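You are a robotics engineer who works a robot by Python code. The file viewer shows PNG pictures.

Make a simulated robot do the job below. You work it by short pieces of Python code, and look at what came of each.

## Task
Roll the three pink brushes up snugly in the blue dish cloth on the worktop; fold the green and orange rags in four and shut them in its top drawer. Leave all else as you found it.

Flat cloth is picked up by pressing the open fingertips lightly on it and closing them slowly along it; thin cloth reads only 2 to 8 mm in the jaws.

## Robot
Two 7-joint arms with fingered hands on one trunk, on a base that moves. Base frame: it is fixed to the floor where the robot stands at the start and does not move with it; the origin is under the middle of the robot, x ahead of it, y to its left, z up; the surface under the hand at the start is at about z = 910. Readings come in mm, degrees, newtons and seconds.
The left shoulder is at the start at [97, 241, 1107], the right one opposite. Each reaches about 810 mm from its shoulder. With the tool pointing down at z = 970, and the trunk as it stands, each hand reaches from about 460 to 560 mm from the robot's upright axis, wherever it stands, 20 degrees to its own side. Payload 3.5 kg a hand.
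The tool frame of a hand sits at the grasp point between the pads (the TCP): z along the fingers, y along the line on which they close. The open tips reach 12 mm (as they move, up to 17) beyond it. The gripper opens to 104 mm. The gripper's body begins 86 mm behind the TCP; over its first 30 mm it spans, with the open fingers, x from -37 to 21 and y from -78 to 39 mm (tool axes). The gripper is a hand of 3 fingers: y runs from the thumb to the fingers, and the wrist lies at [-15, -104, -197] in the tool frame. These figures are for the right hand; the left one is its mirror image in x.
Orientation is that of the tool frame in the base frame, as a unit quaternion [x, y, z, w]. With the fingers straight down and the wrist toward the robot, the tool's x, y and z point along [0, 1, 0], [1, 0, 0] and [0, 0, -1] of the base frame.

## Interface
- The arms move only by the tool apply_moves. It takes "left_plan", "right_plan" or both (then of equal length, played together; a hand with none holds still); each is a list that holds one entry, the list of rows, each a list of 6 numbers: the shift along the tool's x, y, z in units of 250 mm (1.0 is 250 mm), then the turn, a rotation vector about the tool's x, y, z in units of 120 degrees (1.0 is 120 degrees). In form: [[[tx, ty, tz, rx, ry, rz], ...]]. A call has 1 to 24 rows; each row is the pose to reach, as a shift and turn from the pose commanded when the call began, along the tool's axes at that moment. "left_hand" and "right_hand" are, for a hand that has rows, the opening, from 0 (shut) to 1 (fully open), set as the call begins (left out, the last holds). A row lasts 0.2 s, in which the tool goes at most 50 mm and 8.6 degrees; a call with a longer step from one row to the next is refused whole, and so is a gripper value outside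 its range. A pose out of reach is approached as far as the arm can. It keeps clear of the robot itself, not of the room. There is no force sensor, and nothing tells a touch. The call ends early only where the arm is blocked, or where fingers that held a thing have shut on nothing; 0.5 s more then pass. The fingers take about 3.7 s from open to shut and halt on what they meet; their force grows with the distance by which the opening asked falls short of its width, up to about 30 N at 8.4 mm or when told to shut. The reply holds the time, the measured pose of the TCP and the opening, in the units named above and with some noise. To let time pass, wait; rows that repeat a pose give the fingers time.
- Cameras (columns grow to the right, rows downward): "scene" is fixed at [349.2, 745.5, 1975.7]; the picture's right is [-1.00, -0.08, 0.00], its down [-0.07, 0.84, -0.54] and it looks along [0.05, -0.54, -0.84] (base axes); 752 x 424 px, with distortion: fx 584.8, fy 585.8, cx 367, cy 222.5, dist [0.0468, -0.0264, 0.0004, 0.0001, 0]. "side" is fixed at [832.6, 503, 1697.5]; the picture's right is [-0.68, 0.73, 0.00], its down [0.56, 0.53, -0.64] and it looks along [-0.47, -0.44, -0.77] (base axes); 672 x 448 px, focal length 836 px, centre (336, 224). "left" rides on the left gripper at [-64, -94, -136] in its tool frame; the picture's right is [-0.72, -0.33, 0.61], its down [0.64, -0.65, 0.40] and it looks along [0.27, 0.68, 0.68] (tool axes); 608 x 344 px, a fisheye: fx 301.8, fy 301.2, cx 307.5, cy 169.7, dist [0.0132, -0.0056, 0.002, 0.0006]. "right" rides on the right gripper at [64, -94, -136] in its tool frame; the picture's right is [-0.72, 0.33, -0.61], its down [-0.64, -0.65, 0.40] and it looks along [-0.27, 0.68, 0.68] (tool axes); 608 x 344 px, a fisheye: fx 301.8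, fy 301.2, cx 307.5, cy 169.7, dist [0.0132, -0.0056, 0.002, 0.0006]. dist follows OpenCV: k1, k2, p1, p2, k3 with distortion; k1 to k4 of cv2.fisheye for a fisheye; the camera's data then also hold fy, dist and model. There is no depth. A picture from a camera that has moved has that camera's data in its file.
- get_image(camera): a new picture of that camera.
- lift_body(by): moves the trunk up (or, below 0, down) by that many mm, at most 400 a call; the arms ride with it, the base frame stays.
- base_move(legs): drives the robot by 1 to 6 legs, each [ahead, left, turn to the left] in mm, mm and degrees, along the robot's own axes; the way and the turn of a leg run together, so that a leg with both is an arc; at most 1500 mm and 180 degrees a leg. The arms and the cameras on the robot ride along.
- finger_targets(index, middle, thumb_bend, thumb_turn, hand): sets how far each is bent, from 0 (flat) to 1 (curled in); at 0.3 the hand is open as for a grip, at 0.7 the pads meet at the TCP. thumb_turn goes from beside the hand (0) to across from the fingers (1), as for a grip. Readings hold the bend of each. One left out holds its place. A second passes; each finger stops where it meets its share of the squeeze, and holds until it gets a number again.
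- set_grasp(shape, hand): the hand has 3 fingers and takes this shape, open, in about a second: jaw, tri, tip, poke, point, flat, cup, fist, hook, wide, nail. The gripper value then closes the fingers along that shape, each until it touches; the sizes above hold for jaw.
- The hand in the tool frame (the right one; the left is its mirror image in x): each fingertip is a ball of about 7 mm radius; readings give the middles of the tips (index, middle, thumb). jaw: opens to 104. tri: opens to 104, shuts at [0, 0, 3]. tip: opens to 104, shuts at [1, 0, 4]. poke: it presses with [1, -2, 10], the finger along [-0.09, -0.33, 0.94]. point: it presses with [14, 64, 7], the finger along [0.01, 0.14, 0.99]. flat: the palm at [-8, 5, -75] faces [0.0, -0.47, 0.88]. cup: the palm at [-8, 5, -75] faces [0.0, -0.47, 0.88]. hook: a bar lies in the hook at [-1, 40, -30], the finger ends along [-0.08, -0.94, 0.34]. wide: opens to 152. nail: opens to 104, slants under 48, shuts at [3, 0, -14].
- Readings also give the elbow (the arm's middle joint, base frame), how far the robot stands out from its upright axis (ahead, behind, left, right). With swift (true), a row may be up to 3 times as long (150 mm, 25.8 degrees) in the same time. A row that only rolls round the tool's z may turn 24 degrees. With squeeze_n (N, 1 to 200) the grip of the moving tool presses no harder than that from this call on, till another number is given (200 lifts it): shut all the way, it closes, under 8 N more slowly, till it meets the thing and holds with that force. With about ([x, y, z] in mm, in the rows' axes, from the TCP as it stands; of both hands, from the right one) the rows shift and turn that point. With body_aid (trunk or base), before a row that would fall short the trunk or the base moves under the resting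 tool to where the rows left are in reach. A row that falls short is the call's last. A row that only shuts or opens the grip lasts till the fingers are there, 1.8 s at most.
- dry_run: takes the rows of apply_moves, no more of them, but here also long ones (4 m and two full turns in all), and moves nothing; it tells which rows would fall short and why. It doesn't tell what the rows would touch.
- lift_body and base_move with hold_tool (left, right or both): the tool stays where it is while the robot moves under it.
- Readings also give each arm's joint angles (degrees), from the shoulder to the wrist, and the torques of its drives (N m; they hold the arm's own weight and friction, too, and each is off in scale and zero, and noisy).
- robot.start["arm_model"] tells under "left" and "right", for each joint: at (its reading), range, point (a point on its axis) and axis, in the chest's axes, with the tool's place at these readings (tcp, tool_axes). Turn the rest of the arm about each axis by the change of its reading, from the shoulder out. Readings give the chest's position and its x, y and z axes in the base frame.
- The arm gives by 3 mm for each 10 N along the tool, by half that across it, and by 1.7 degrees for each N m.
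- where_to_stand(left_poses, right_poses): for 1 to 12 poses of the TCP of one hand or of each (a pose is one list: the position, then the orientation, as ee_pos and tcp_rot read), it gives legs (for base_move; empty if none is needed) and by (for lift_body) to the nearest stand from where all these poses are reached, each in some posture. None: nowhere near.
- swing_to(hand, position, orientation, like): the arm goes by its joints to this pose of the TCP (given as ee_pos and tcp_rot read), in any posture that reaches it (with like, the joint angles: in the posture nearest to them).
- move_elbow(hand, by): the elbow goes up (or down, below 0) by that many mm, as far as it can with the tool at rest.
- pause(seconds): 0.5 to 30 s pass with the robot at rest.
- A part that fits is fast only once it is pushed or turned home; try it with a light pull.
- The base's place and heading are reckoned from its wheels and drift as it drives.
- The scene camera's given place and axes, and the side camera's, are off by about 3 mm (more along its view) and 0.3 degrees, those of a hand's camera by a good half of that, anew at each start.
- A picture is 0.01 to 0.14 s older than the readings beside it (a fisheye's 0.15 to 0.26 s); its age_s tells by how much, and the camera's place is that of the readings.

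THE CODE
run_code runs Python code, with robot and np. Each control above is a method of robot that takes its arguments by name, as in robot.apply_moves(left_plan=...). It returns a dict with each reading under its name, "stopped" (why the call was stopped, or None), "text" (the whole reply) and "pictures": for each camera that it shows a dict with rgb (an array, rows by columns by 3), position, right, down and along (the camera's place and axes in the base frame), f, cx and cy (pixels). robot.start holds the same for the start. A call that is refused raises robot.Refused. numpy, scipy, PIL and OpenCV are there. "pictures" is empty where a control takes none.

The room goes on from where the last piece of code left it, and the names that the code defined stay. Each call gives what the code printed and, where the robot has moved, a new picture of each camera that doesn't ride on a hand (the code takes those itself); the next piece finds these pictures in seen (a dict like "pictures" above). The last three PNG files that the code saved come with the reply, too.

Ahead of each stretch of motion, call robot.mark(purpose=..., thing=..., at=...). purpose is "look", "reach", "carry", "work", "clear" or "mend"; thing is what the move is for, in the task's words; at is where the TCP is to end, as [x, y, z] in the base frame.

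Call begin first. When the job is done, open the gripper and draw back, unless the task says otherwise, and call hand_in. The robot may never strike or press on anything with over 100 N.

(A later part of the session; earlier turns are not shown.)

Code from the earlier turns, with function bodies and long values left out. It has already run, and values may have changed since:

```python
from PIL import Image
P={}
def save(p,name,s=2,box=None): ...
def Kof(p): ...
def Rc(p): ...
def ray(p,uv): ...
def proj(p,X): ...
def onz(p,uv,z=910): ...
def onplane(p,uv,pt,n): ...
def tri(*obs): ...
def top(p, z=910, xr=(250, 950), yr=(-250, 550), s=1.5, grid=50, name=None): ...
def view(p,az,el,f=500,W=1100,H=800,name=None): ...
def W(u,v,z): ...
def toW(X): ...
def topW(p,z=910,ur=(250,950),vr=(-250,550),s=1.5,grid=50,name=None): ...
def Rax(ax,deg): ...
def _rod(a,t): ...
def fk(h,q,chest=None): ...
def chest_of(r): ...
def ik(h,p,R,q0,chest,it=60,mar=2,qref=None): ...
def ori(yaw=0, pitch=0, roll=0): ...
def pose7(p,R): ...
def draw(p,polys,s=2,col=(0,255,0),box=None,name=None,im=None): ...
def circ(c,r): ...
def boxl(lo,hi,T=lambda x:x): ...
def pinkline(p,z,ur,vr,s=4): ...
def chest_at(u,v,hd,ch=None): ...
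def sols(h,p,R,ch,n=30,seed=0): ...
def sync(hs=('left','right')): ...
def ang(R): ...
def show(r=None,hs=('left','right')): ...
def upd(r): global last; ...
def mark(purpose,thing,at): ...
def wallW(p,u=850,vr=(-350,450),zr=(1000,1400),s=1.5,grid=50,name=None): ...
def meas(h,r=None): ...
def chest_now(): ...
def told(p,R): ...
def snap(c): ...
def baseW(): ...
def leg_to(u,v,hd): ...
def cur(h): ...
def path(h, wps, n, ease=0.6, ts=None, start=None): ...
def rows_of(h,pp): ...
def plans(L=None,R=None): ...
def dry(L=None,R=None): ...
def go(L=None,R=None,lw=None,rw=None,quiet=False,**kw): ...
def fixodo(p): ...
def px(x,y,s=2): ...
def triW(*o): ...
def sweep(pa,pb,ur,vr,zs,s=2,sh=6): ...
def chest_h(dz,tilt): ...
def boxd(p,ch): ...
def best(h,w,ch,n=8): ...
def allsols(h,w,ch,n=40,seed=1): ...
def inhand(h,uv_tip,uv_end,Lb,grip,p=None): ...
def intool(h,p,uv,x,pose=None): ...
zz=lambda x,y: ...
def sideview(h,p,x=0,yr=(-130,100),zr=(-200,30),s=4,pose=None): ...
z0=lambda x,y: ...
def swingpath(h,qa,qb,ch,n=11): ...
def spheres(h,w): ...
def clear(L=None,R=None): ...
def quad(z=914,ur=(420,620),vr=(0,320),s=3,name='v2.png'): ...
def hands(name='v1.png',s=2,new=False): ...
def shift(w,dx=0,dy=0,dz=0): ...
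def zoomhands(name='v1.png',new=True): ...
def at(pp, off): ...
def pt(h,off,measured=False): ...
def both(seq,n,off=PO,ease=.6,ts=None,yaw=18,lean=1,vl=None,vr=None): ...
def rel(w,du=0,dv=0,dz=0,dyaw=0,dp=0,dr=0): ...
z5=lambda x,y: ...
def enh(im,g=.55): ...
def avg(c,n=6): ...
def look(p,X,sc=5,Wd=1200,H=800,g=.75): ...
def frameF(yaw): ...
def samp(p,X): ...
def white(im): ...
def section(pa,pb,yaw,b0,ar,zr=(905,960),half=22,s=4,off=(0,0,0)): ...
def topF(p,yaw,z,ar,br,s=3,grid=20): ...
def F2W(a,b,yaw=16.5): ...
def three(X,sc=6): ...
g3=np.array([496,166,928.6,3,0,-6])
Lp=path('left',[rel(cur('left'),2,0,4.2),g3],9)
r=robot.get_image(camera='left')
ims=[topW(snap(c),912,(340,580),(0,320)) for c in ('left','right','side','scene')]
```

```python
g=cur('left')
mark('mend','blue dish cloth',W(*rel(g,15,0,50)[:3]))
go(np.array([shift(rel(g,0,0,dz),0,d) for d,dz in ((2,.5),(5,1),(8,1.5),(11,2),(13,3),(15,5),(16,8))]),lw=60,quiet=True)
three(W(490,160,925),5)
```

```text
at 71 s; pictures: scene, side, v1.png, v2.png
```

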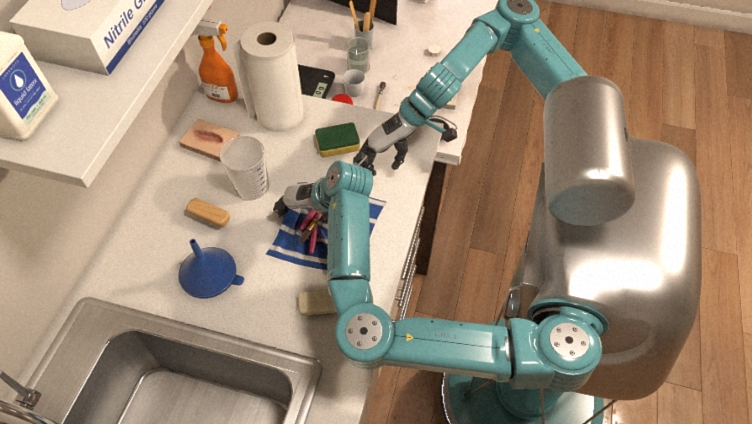

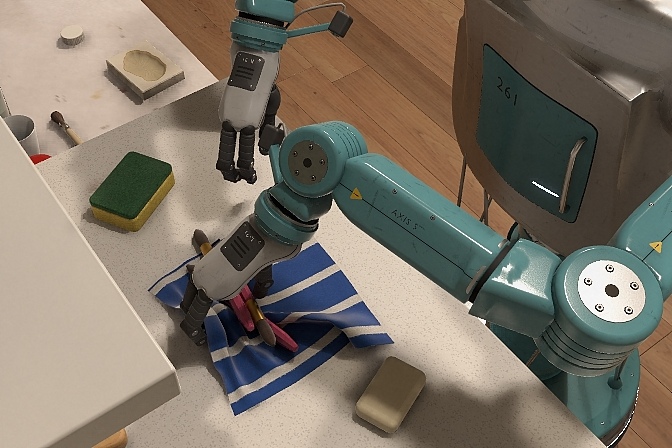

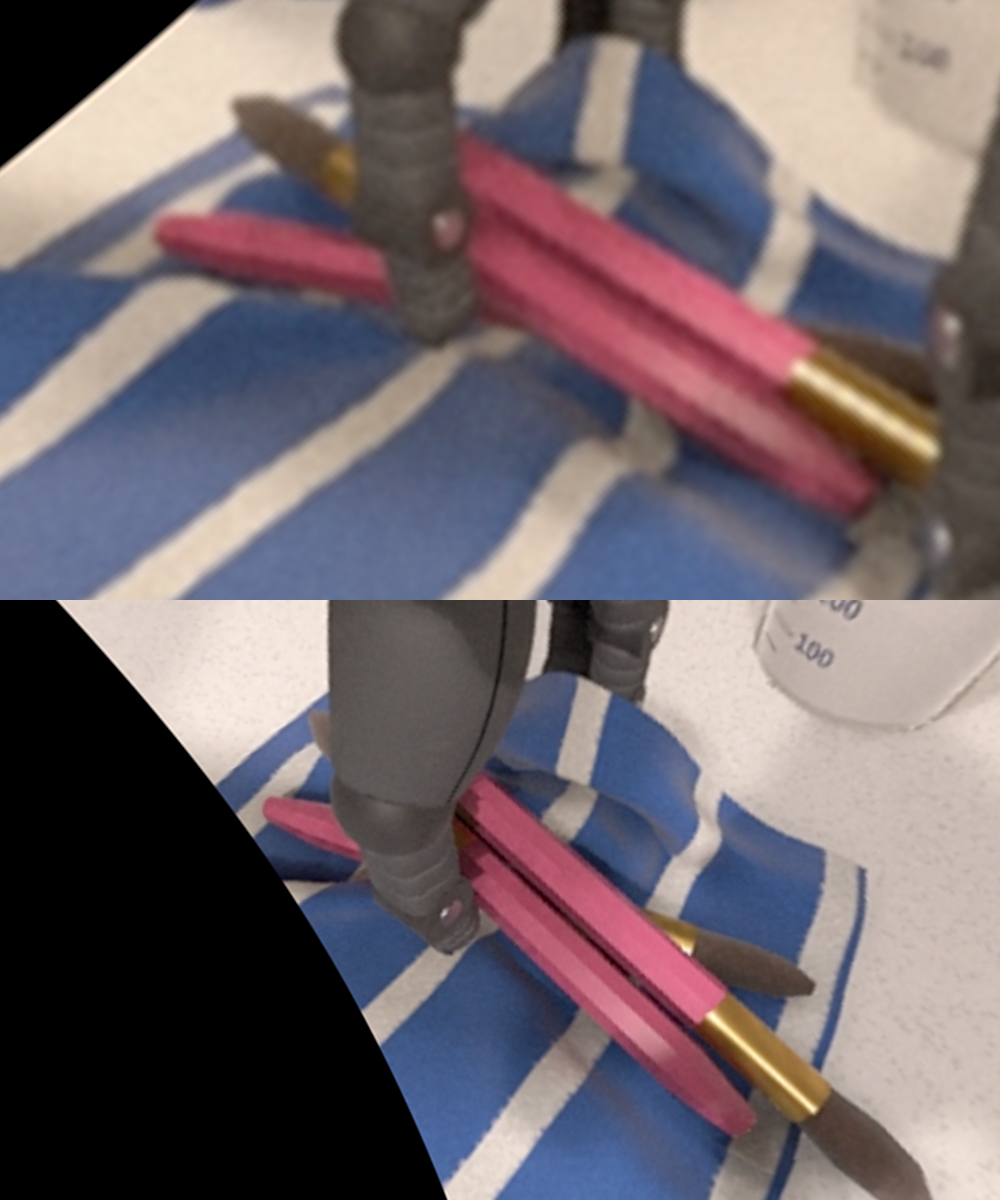

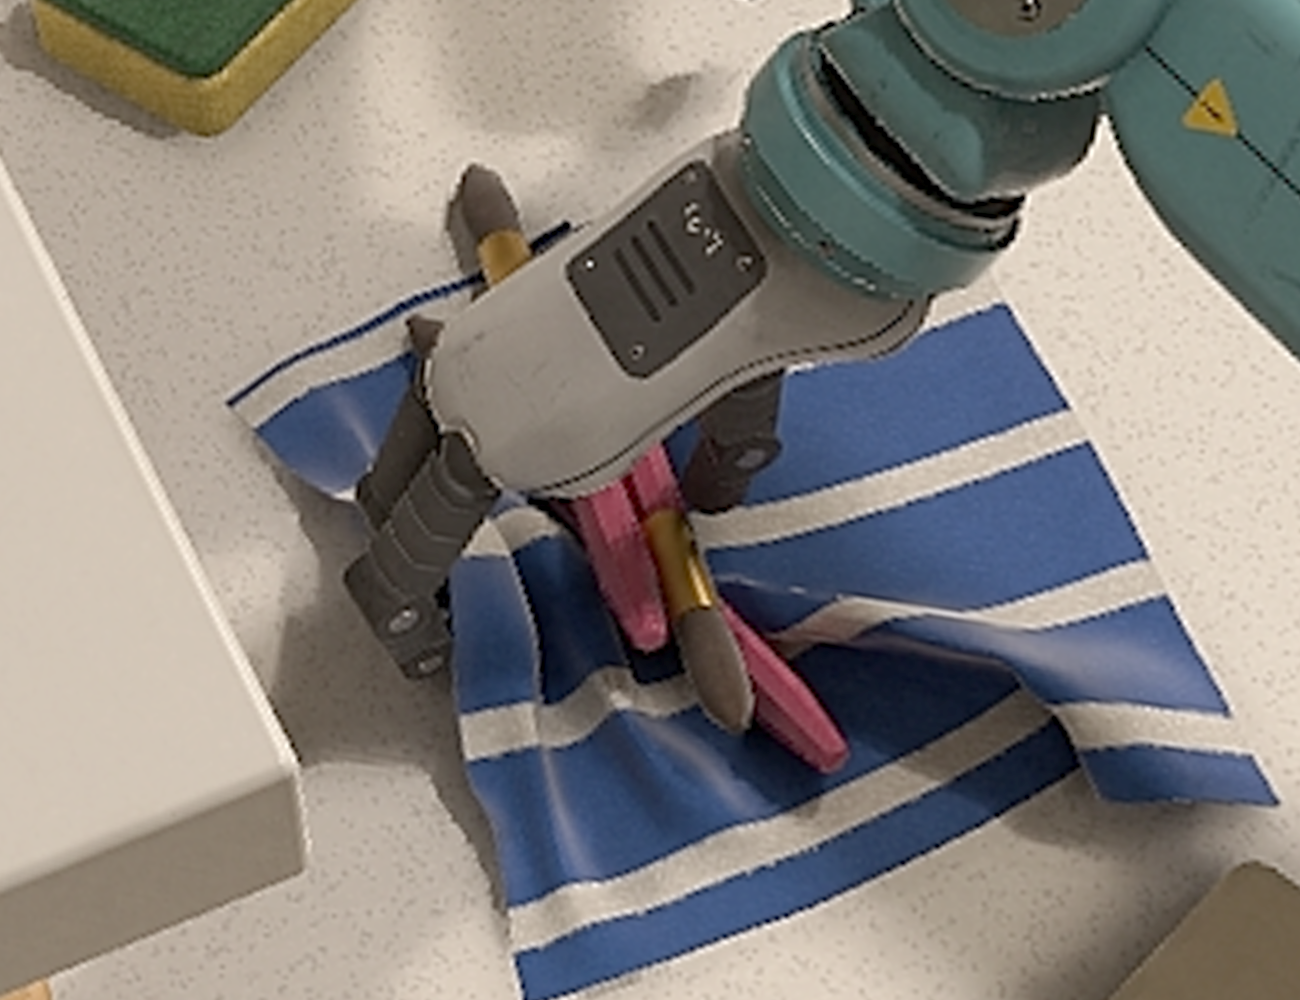

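```python
g=cur('left')
Lp=np.array([shift(rel(g,0,0,dz),0,d) for d,dz in ((1,1),(3,3),(5,6),(6,11),(7,18))])
Lp=np.vstack([Lp,path('left',[(520,185,990,-2,0,-5),(505,290,1005,-28,0,0)],9,.4,start=Lp[-1])])
clear(Lp)
mark('mend','blue dish cloth',W(*Lp[-1][:3]))
go(Lp,lw=88)
upd(robot.pause(seconds=0.5))
hands(new=True); save(snap('side'),'v2.png',4.5,(130,200,410,430))
ims=[topW(snap(c),912,(340,600),(0,320)) for c in ('left','right','side','scene')]
Image.fromarray(np.vstack([np.hstack(ims[:2]),np.hstack(ims[2:])])).save('v3.png')
```

```text
clear {'hands': (48, 0, (0, 5))}
t 74.3 stopped: None base [-65.4, 186.4, -11.3] chest [12.9, 168.0, 1112.1] [0.9571, -0.1941, -0.2149]
  left W [ 505.   290.  1005.5] ypr [-27.9  -0.1   0. ] err [ 0.  -0.   0.5] w 88.8 q [101.1, 37.8, -70.1, 95.7, 72.5, -76.8, 29.6] elb [ 260.2  567.8 1112. ]
     tips [[-6.2, 50.6, 3.5], [10.5, 51.0, 3.4], [0.6, -51.7, 2.3]] bend [0.36, 0.36, 0.36, 0.98] tq [14.01, -1.81, 6.04, 0.26, -0.23, 0.37, 0.06]
at 75 s; pictures: scene, side, v1.png, v2.png, v3.png
```

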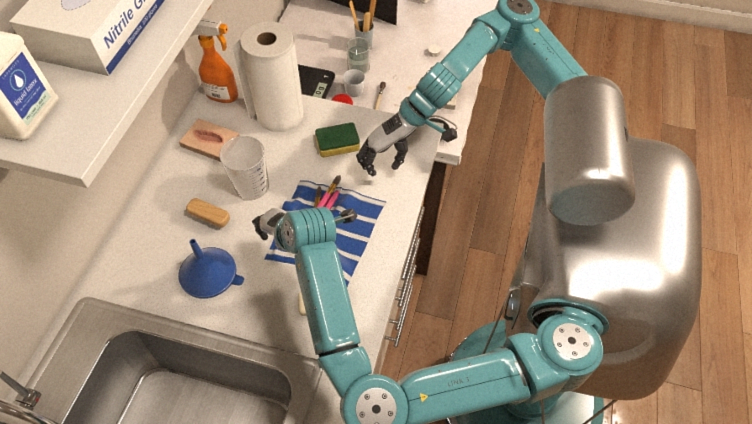

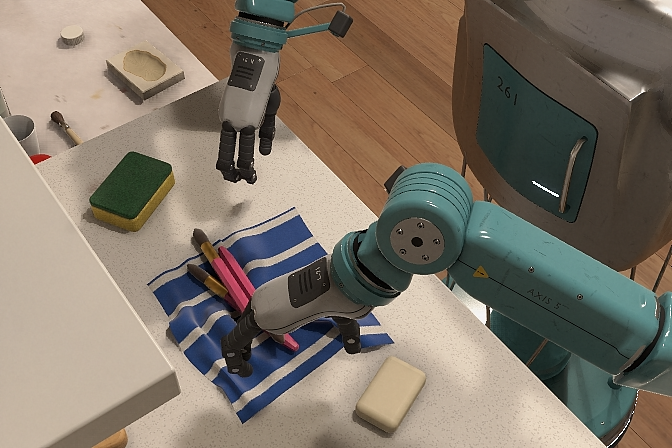

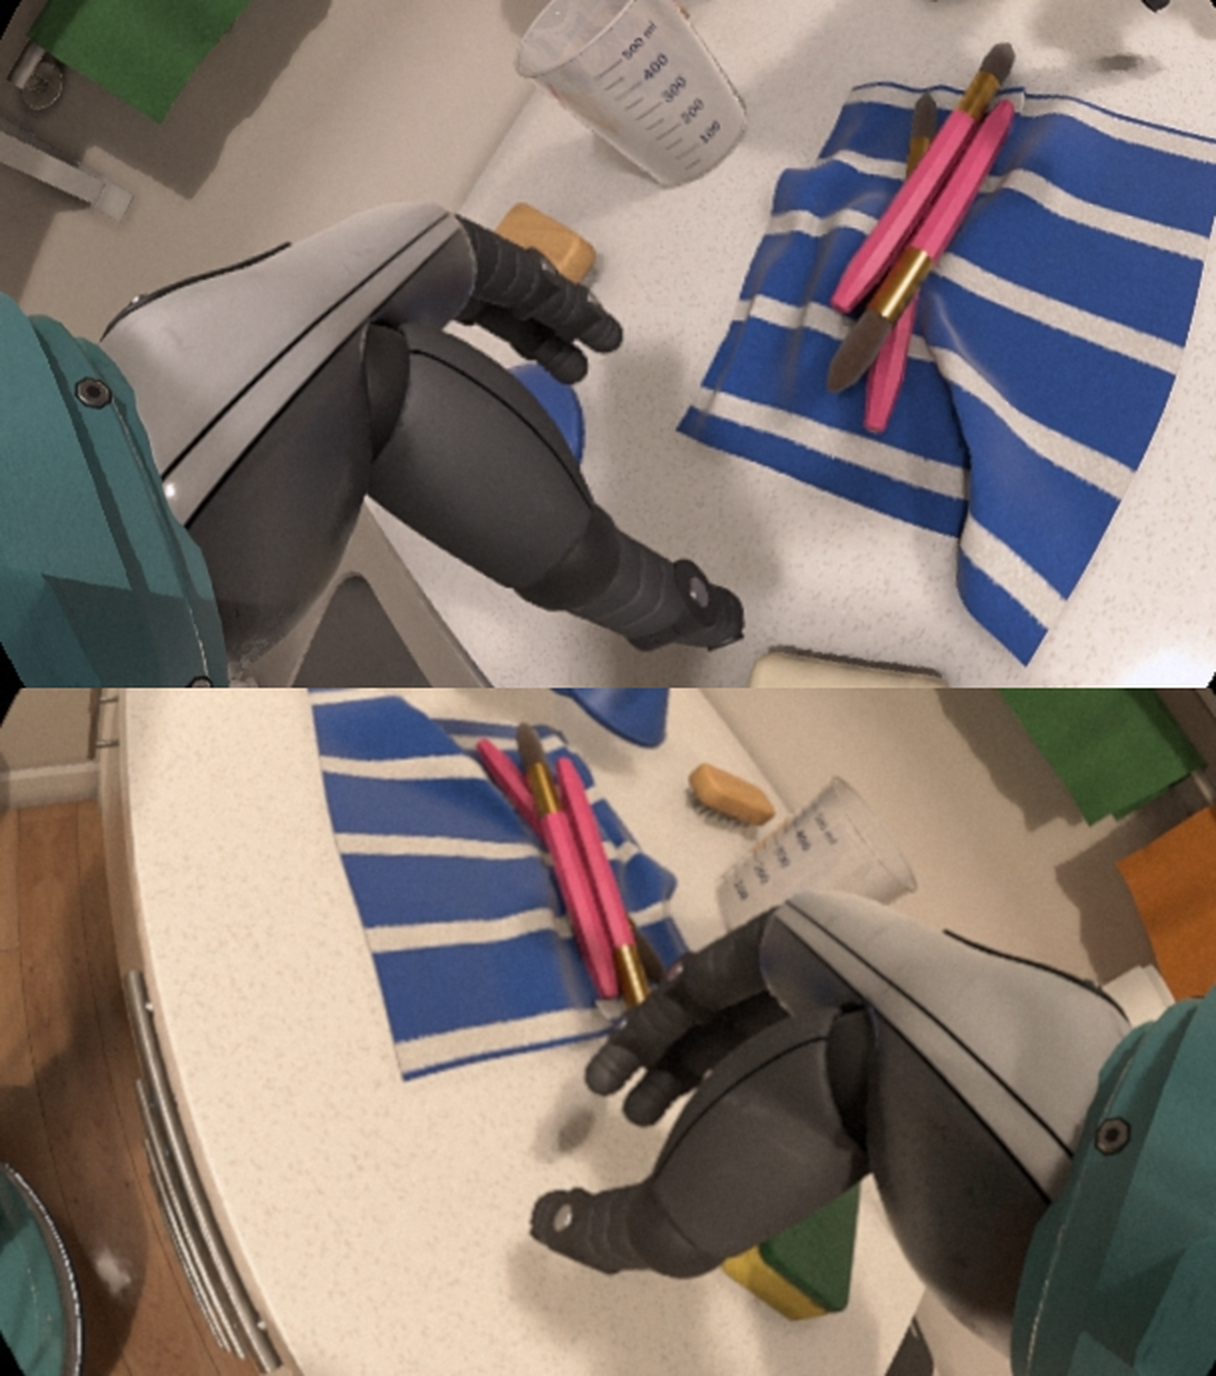

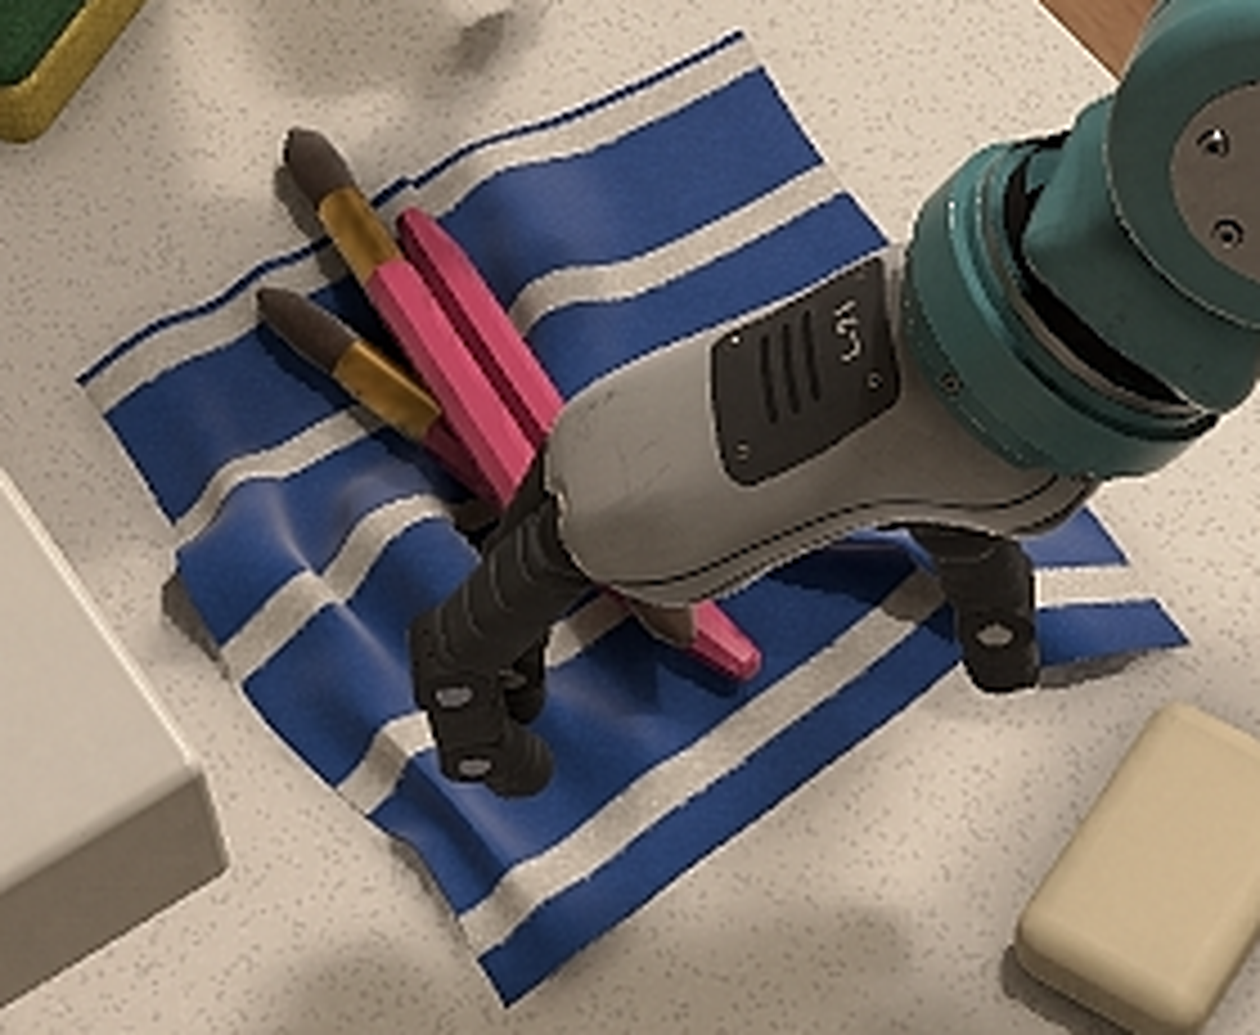

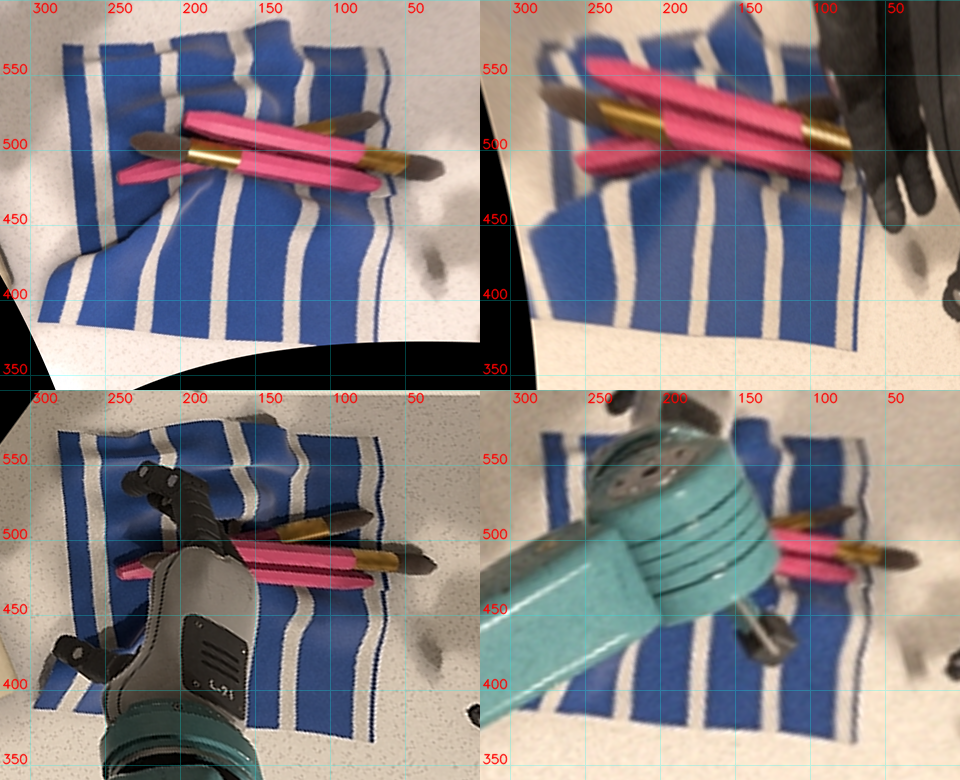

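```python
FL=(2.5,25,4); FR=(-2.5,25,4)
l0=np.array([396,274,917.4,-15,-8,0]); r0=np.array([379,88,917.4,15,-8,0])
Lp=path('left',[shift(rel(l0,15,4,50),*(-np.array(FL))),shift(rel(l0,0,0,18),*(-np.array(FL))),shift(l0,*(-np.array(FL)))],12)
Rp=path('right',[shift(rel(r0,0,-12,30),*(-np.array(FR))),shift(rel(r0,0,0,14),*(-np.array(FR))),shift(r0,*(-np.array(FR)))],12)
L2=at(path('left',[rel(l0,-47,-7)],8,start=l0),FL); R2=at(path('right',[rel(r0,-32,-7)],8,start=r0),FR)
c=clear(np.vstack([Lp,L2]),np.vstack([Rp,R2])); r=dry(np.vstack([Lp,L2]),np.vstack([Rp,R2]))
if 'every row' in r['text']:
    mark('mend','blue dish cloth',W(*L2[-1][:3]))
    go(np.vstack([Lp,L2]),np.vstack([Rp,R2]),lw=36)
    hands(new=True)
    ims=[topW(snap(c),912,(320,600),(0,320)) for c in ('left','right','side','scene')]
    Image.fromarray(np.vstack([np.hstack(ims[:2]),np.hstack(ims[2:])])).save('v3.png')
```

```text
clear {'l-soap': (12, 11, 9), 'hands': (68, 18, (0, 0))}
DRY: every row is in reach
left fingertips at the last pose, as now bent (base frame): [[416.0, 184.0, 914.0], [424.0, 200.0, 914.0], [327.0, 235.0, 929.0]]
right fingertips at the last pose, as now bent (base frame): [[359.0, 29.0, 917.0], [360.0, 12.0, 917.0], [309.0, 20.0, 925.0]]
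t 79.2 stopped: None base [-65.4, 186.4, -11.3] chest [12.7, 168.1, 1112.5] [0.9573, -0.1942, -0.2144]
  left W [325.8 270.8 925.8] ypr [-15.2  -7.6   0. ] err [ 0.8 -0.   1. ] w 36.3 q [94.7, 42.3, -75.6, 135.7, 63.9, -93.6, 74.9] elb [ 246.3  587.6 1083. ]
     tips [[-5.7, 24.7, 3.5], [11.0, 24.3, 4.4], [0.1, -26.1, 2.9]] bend [0.56, 0.57, 0.57, 1.0] tq [8.63, -1.48, 3.83, 0.2, -0.04, -0.1, -0.07]
  right W [322.7  77.  925.7] ypr [15.2 -7.8  0.1] err [-0.3 -0.1  0.9] w 36.0 q [110.3, 36.2, -91.9, 132.7, -112.4, 83.2, -97.2] elb [ 253.9 -231.5 1143. ]
     tips [[4.6, 24.3, 3.6], [-10.4, 25.0, 3.4], [-0.1, -25.8, 3.3]] bend [0.57, 0.56, 0.57, 1.0] tq [11.02, -0.36, 5.21, 0.21, -0.07, 0.03, 0.01]
at 79 s; pictures: scene, side, v1.png, v3.png
```

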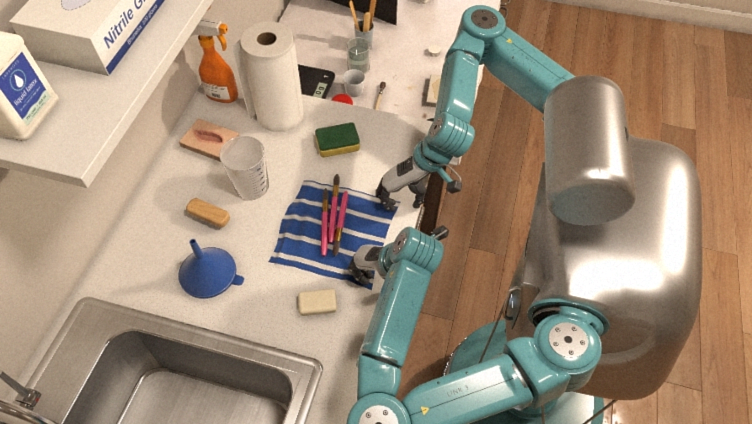

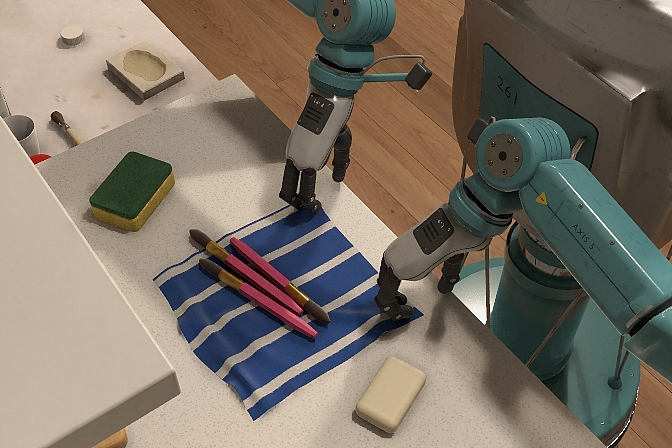

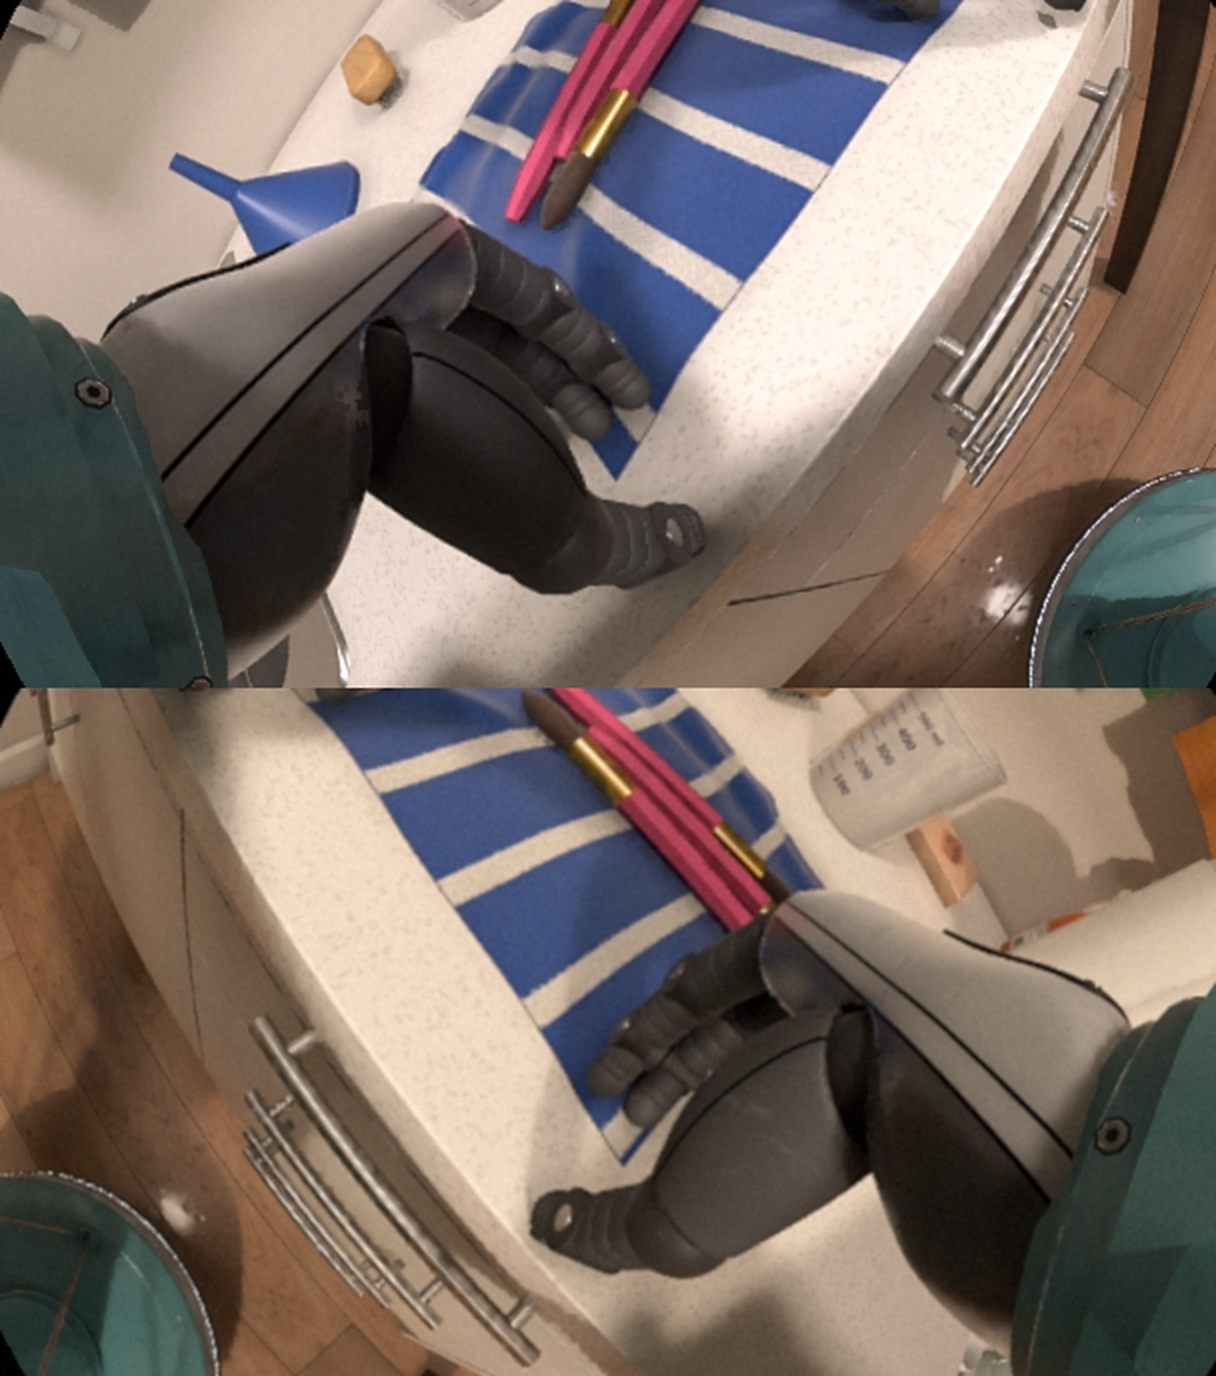

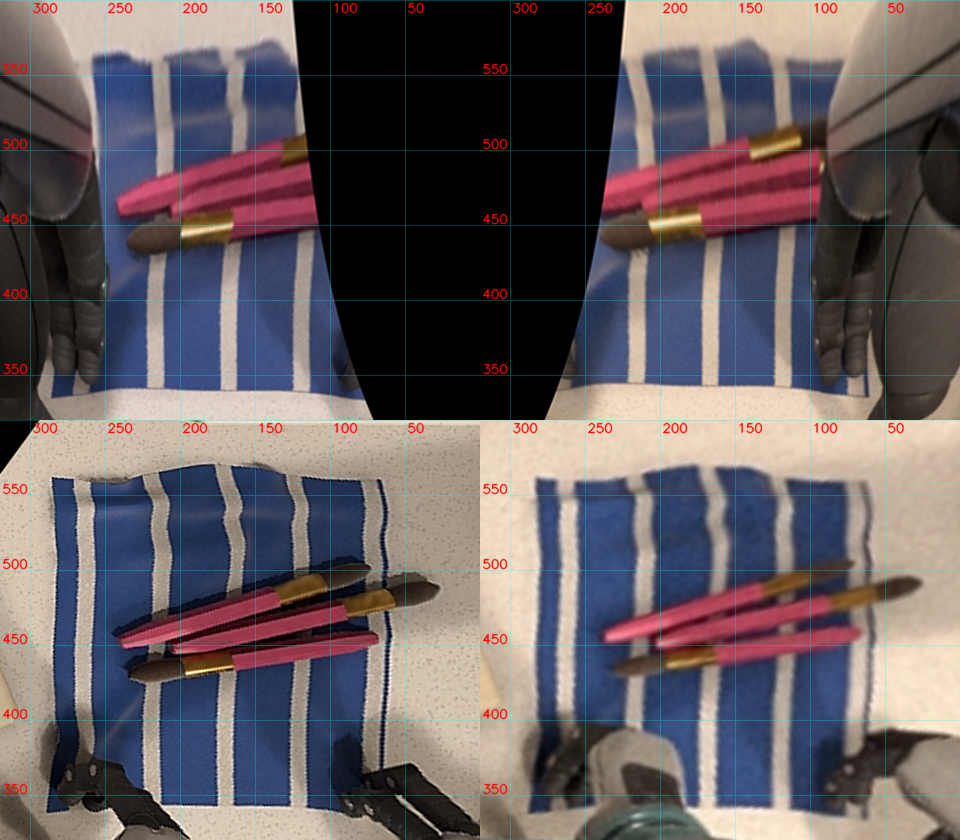

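```python
pic_handle2=[P['left'],P['right']]
Lp=path('left',[rel(cur('left'),4,0,22),(400,262,975,-12,-3,0),(465,235,985,-8,0,0)],11)
Rp=path('right',[rel(cur('right'),4,0,22),(410,62,965,14,-3,0),(483,58,950,13.4,0,0)],11)
c=clear(Lp,Rp)
if c['hands'][0]>12:
    mark('mend','middle pink brush',W(*Rp[-1][:3]))
    go(Lp,Rp,lw=26,rw=26)
    quad(918,(400,600),(0,320))
```

```text
clear {'l-soap': (37, 5, 11), 'hands': (54, 10, (0, 0))}
t 81.9 stopped: None base [-65.4, 186.4, -11.3] chest [12.8, 168.1, 1112.6] [0.9573, -0.1941, -0.2144]
  left W [465.2 234.7 984.9] ypr [-8.2 -0.1 -0.2] err [ 0.2 -0.3 -0.1] w 26.4 q [102.2, 29.6, -75.7, 106.0, 59.8, -89.0, 65.5] elb [ 280.9  529.  1115. ]
     tips [[-5.8, 19.3, 4.0], [10.0, 19.7, 4.6], [-0.2, -20.9, 3.2]] bend [0.6, 0.6, 0.6, 1.0] tq [12.71, -1.08, 5.96, 0.57, -0.64, 0.29, 0.06]
  right W [482.4  57.9 949.7] ypr [13.4 -0.2  0. ] err [-0.6 -0.1 -0.3] w 27.3 q [109.3, 34.3, -91.5, 103.7, -115.4, 70.9, -119.5] elb [ 259.3 -222.4 1140. ]
     tips [[6.6, 19.9, 3.6], [-10.8, 19.6, 3.8], [-0.9, -20.8, 3.3]] bend [0.61, 0.6, 0.6, 1.0] tq [13.9, 0.63, 6.44, 0.57, -0.45, -0.33, 0.13]
at 82 s; pictures: scene, side, v2.png
```

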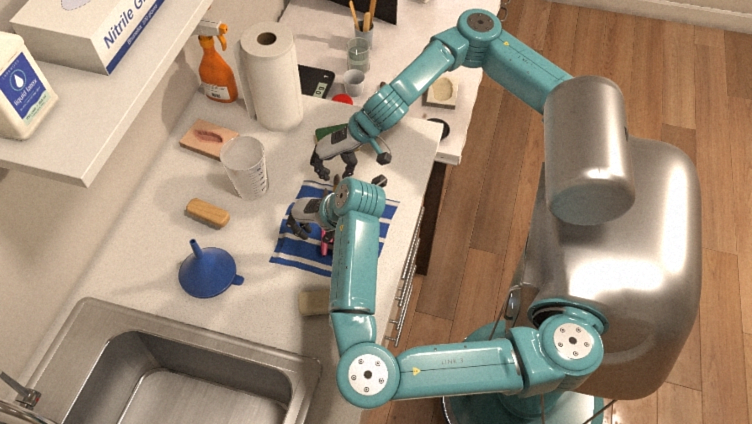

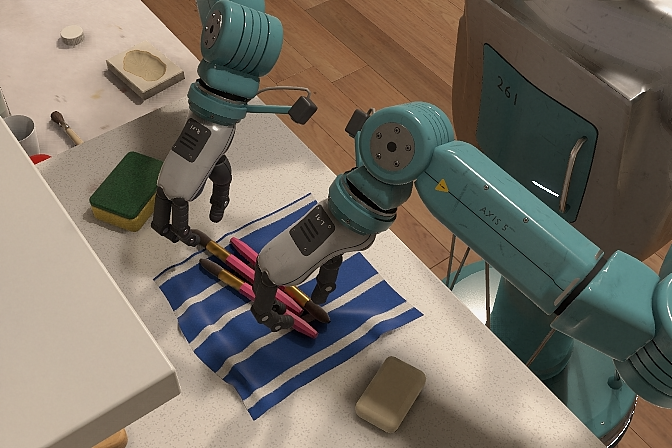

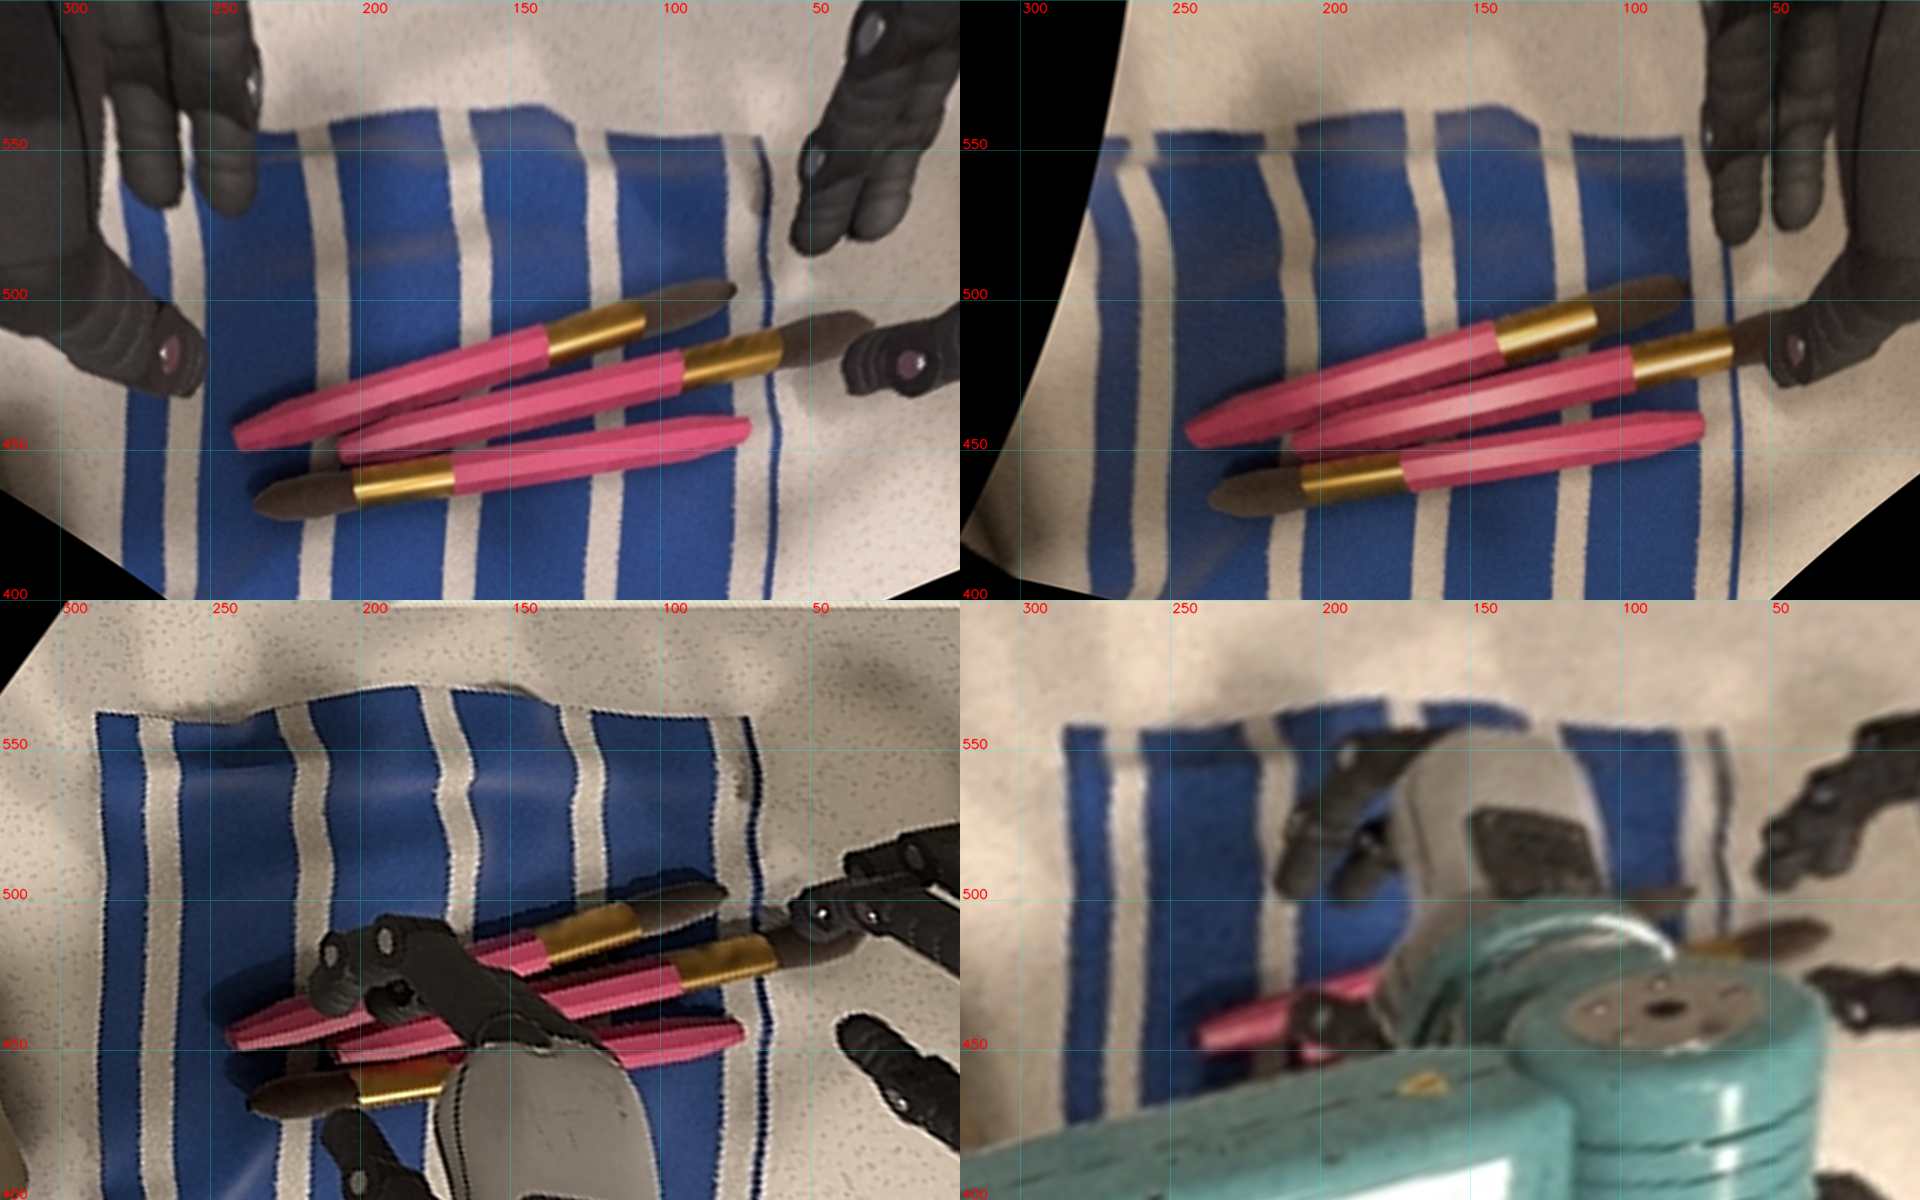

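```python
g=np.array([485.6,55,923.0,13,0,0])
mark('mend','middle pink brush',W(*g[:3]))
go(R=path('right',[g],4),rw=23,quiet=True)
go(R=np.array([g]),rw=0,squeeze_n=12)
go(R=path('right',[rel(g,0,0,27)],5),quiet=True)
hands(new=True)
```

```text
t 84.4 stopped: None base [-65.4, 186.4, -11.3] chest [12.8, 168.1, 1112.6] [0.9573, -0.1941, -0.2144]
  right W [485.1  55.2 923.6] ypr [13.2 -0.2  0. ] err [-0.5  0.2  0.6] w 9.6 q [106.6, 34.7, -93.0, 103.7, -118.6, 68.6, -118.6] elb [ 259.6 -224.3 1126. ]
     tips [[6.3, 10.4, 3.8], [-12.2, 10.3, 3.5], [-0.1, -15.0, 3.2]] bend [0.68, 0.68, 0.64, 1.0] tq [13.49, 0.25, 6.31, 0.66, -0.33, -0.31, 0.1]
at 86 s; pictures: scene, side, v1.png
```

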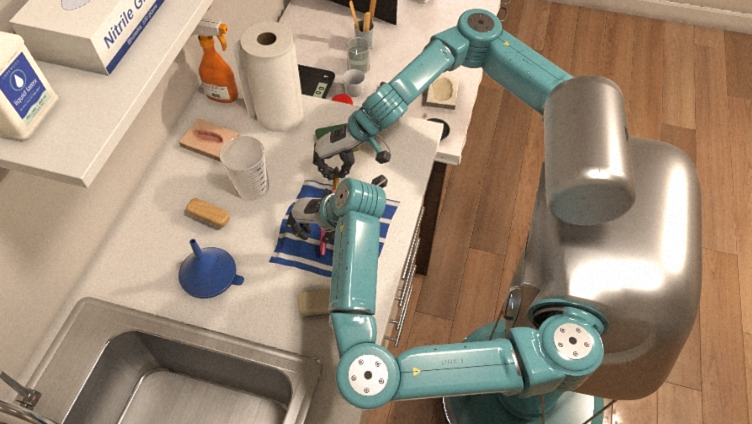

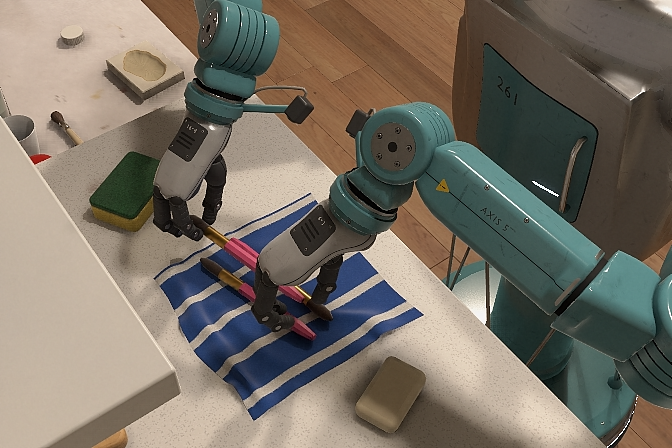

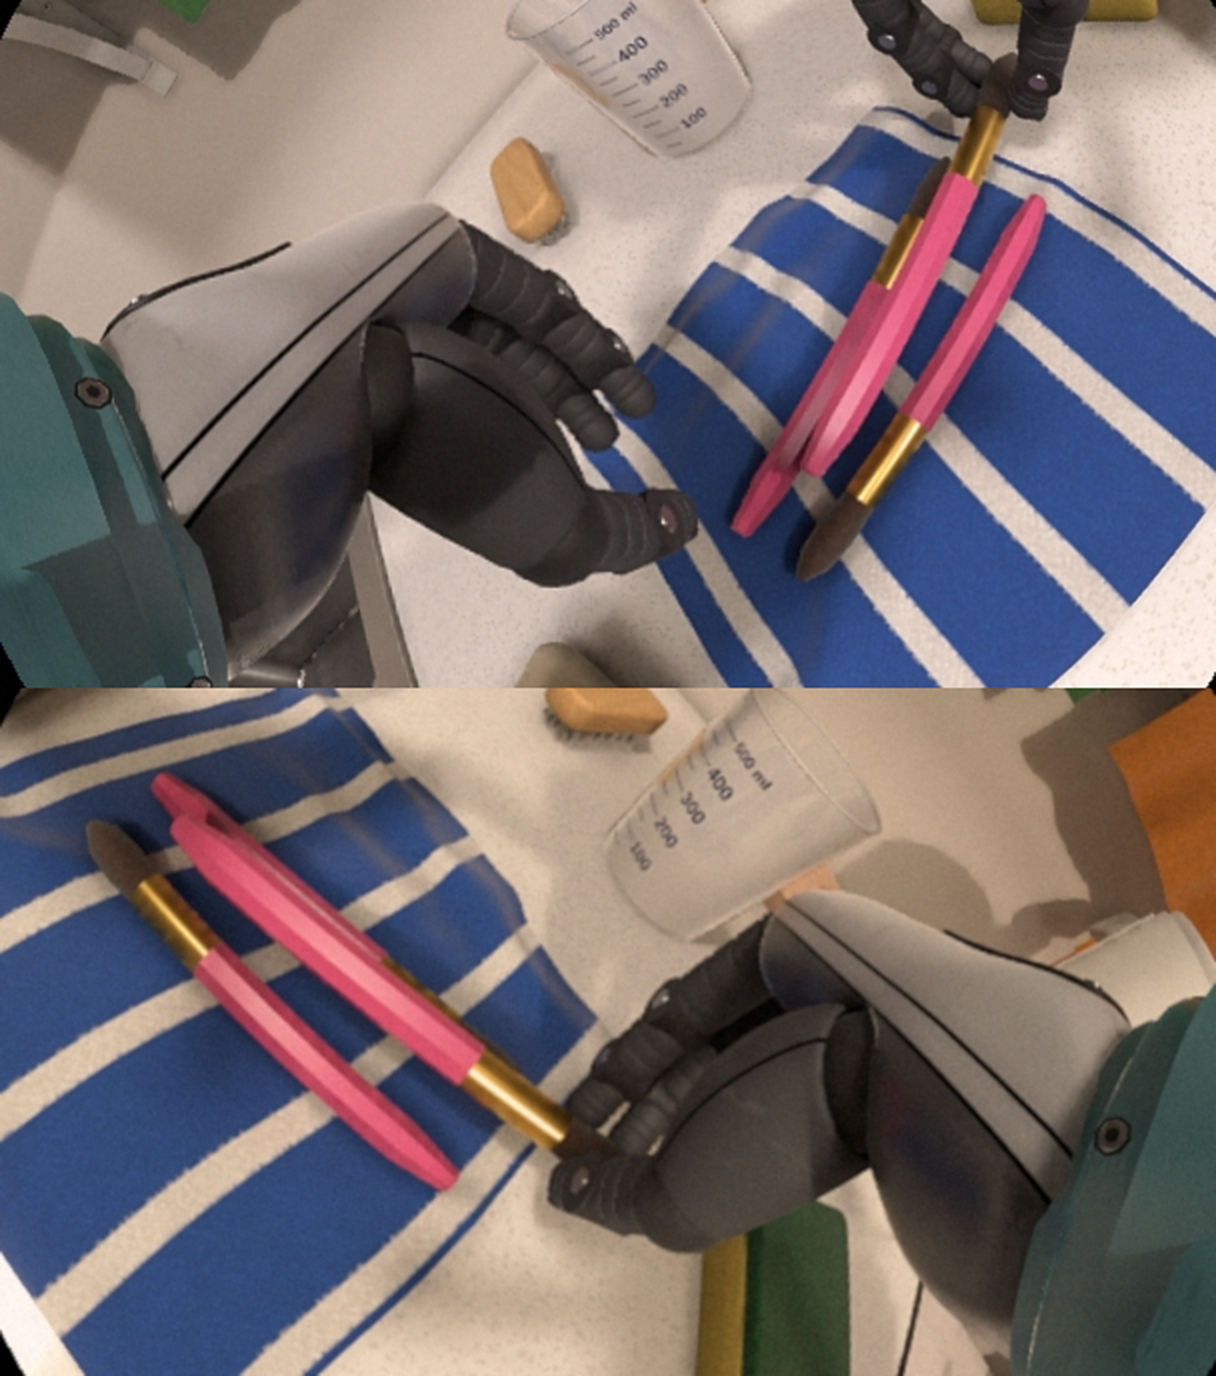

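```python
print('C end',triW((P['left'],px(812,470)),(P['right'],px(178,823-688))))
g=np.array([478,164,923.6,16.2,0,0])
Rp=path('right',[(485,20,975,13,0,0),(480,-75,1000,13,0,0)],8)
Lp=path('left',[(470,205,978,3,0,0),rel(g,0,0,24),g],12)
c=clear(Lp,Rp)
if c['hands'][0]>12:
    mark('mend','rear pink brush',W(*g[:3]))
    go(Lp,Rp,lw=23)
    go(np.array([g]),lw=0,squeeze_n=10)
    go(path('left',[rel(g,1,1,12),(479,179,938,2,0,0)],7))
    quad(930,(400,600),(0,320)); hands()
```

```text
C end (array([444.6, 204.6, 940.3]), [1.2, 1.2])
clear {'r-sponge': (30, 2, 11), 'hands': (56, 0, (0, 0))}
t 88.7 stopped: None base [-65.4, 186.4, -11.3] chest [12.6, 168.2, 1113.2] [0.9574, -0.1942, -0.2138]
  left W [477.9 164.  923.2] ypr [16.1 -0.2  0. ] err [-0.1  0.  -0.4] w 23.1 q [98.7, 9.5, -83.3, 90.3, 49.4, -99.1, 92.1] elb [ 305.6  425.8 1093. ]
     tips [[-6.4, 18.6, 4.1], [10.9, 17.3, 4.3], [-0.1, -19.2, 2.8]] bend [0.61, 0.62, 0.61, 1.0] tq [13.63, -1.23, 5.74, 1.06, -0.71, 0.02, 0.05]
  right W [479.5 -74.9 999.6] ypr [12.9 -0.   0. ] err [-0.5  0.1 -0.4] w 8.1 q [112.5, 54.1, -86.5, 105.5, -104.6, 70.8, -139.1] elb [ 191.1 -302.6 1146. ]
     tips [[6.3, 10.4, 3.8], [-10.7, 10.6, 4.8], [-0.1, -15.0, 3.2]] bend [0.68, 0.68, 0.65, 1.0] tq [12.36, -1.1, 6.46, 0.21, -0.22, -0.47, 0.09]
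t 89.8 stopped: None base [-65.4, 186.4, -11.3] chest [12.5, 168.2, 1113.2] [0.9574, -0.1942, -0.2137]
  left W [478.  164.1 923.7] ypr [16.1 -0.2 -0.2] err [-0.   0.1  0.1] w 8.1 q [98.7, 9.5, -83.2, 90.3, 49.4, -99.1, 92.0] elb [ 305.6  425.8 1093. ]
     tips [[-5.7, 10.1, 3.4], [11.1, 11.0, 3.9], [0.0, -14.6, 3.0]] bend [0.67, 0.67, 0.66, 1.0] tq [13.46, -1.96, 5.68, 0.83, -0.6, -0.04, 0.03]
t 91.5 stopped: None base [-65.4, 186.4, -11.3] chest [12.6, 168.3, 1113.2] [0.9574, -0.1942, -0.2137]
  left W [479.  179.1 937.8] ypr [ 2.  -0.   0.2] err [-0.   0.1 -0.2] w 8.1 q [99.1, 16.7, -81.2, 96.5, 51.1, -91.9, 78.7] elb [ 300.5  463.5 1097. ]
     tips [[-5.7, 10.1, 3.4], [11.1, 11.0, 3.9], [0.6, -13.9, 3.7]] bend [0.67, 0.67, 0.66, 1.0] tq [13.55, -1.54, 6.22, 1.0, -0.56, 0.21, -0.03]
at 92 s; pictures: scene, side, v2.png, v1.png
```

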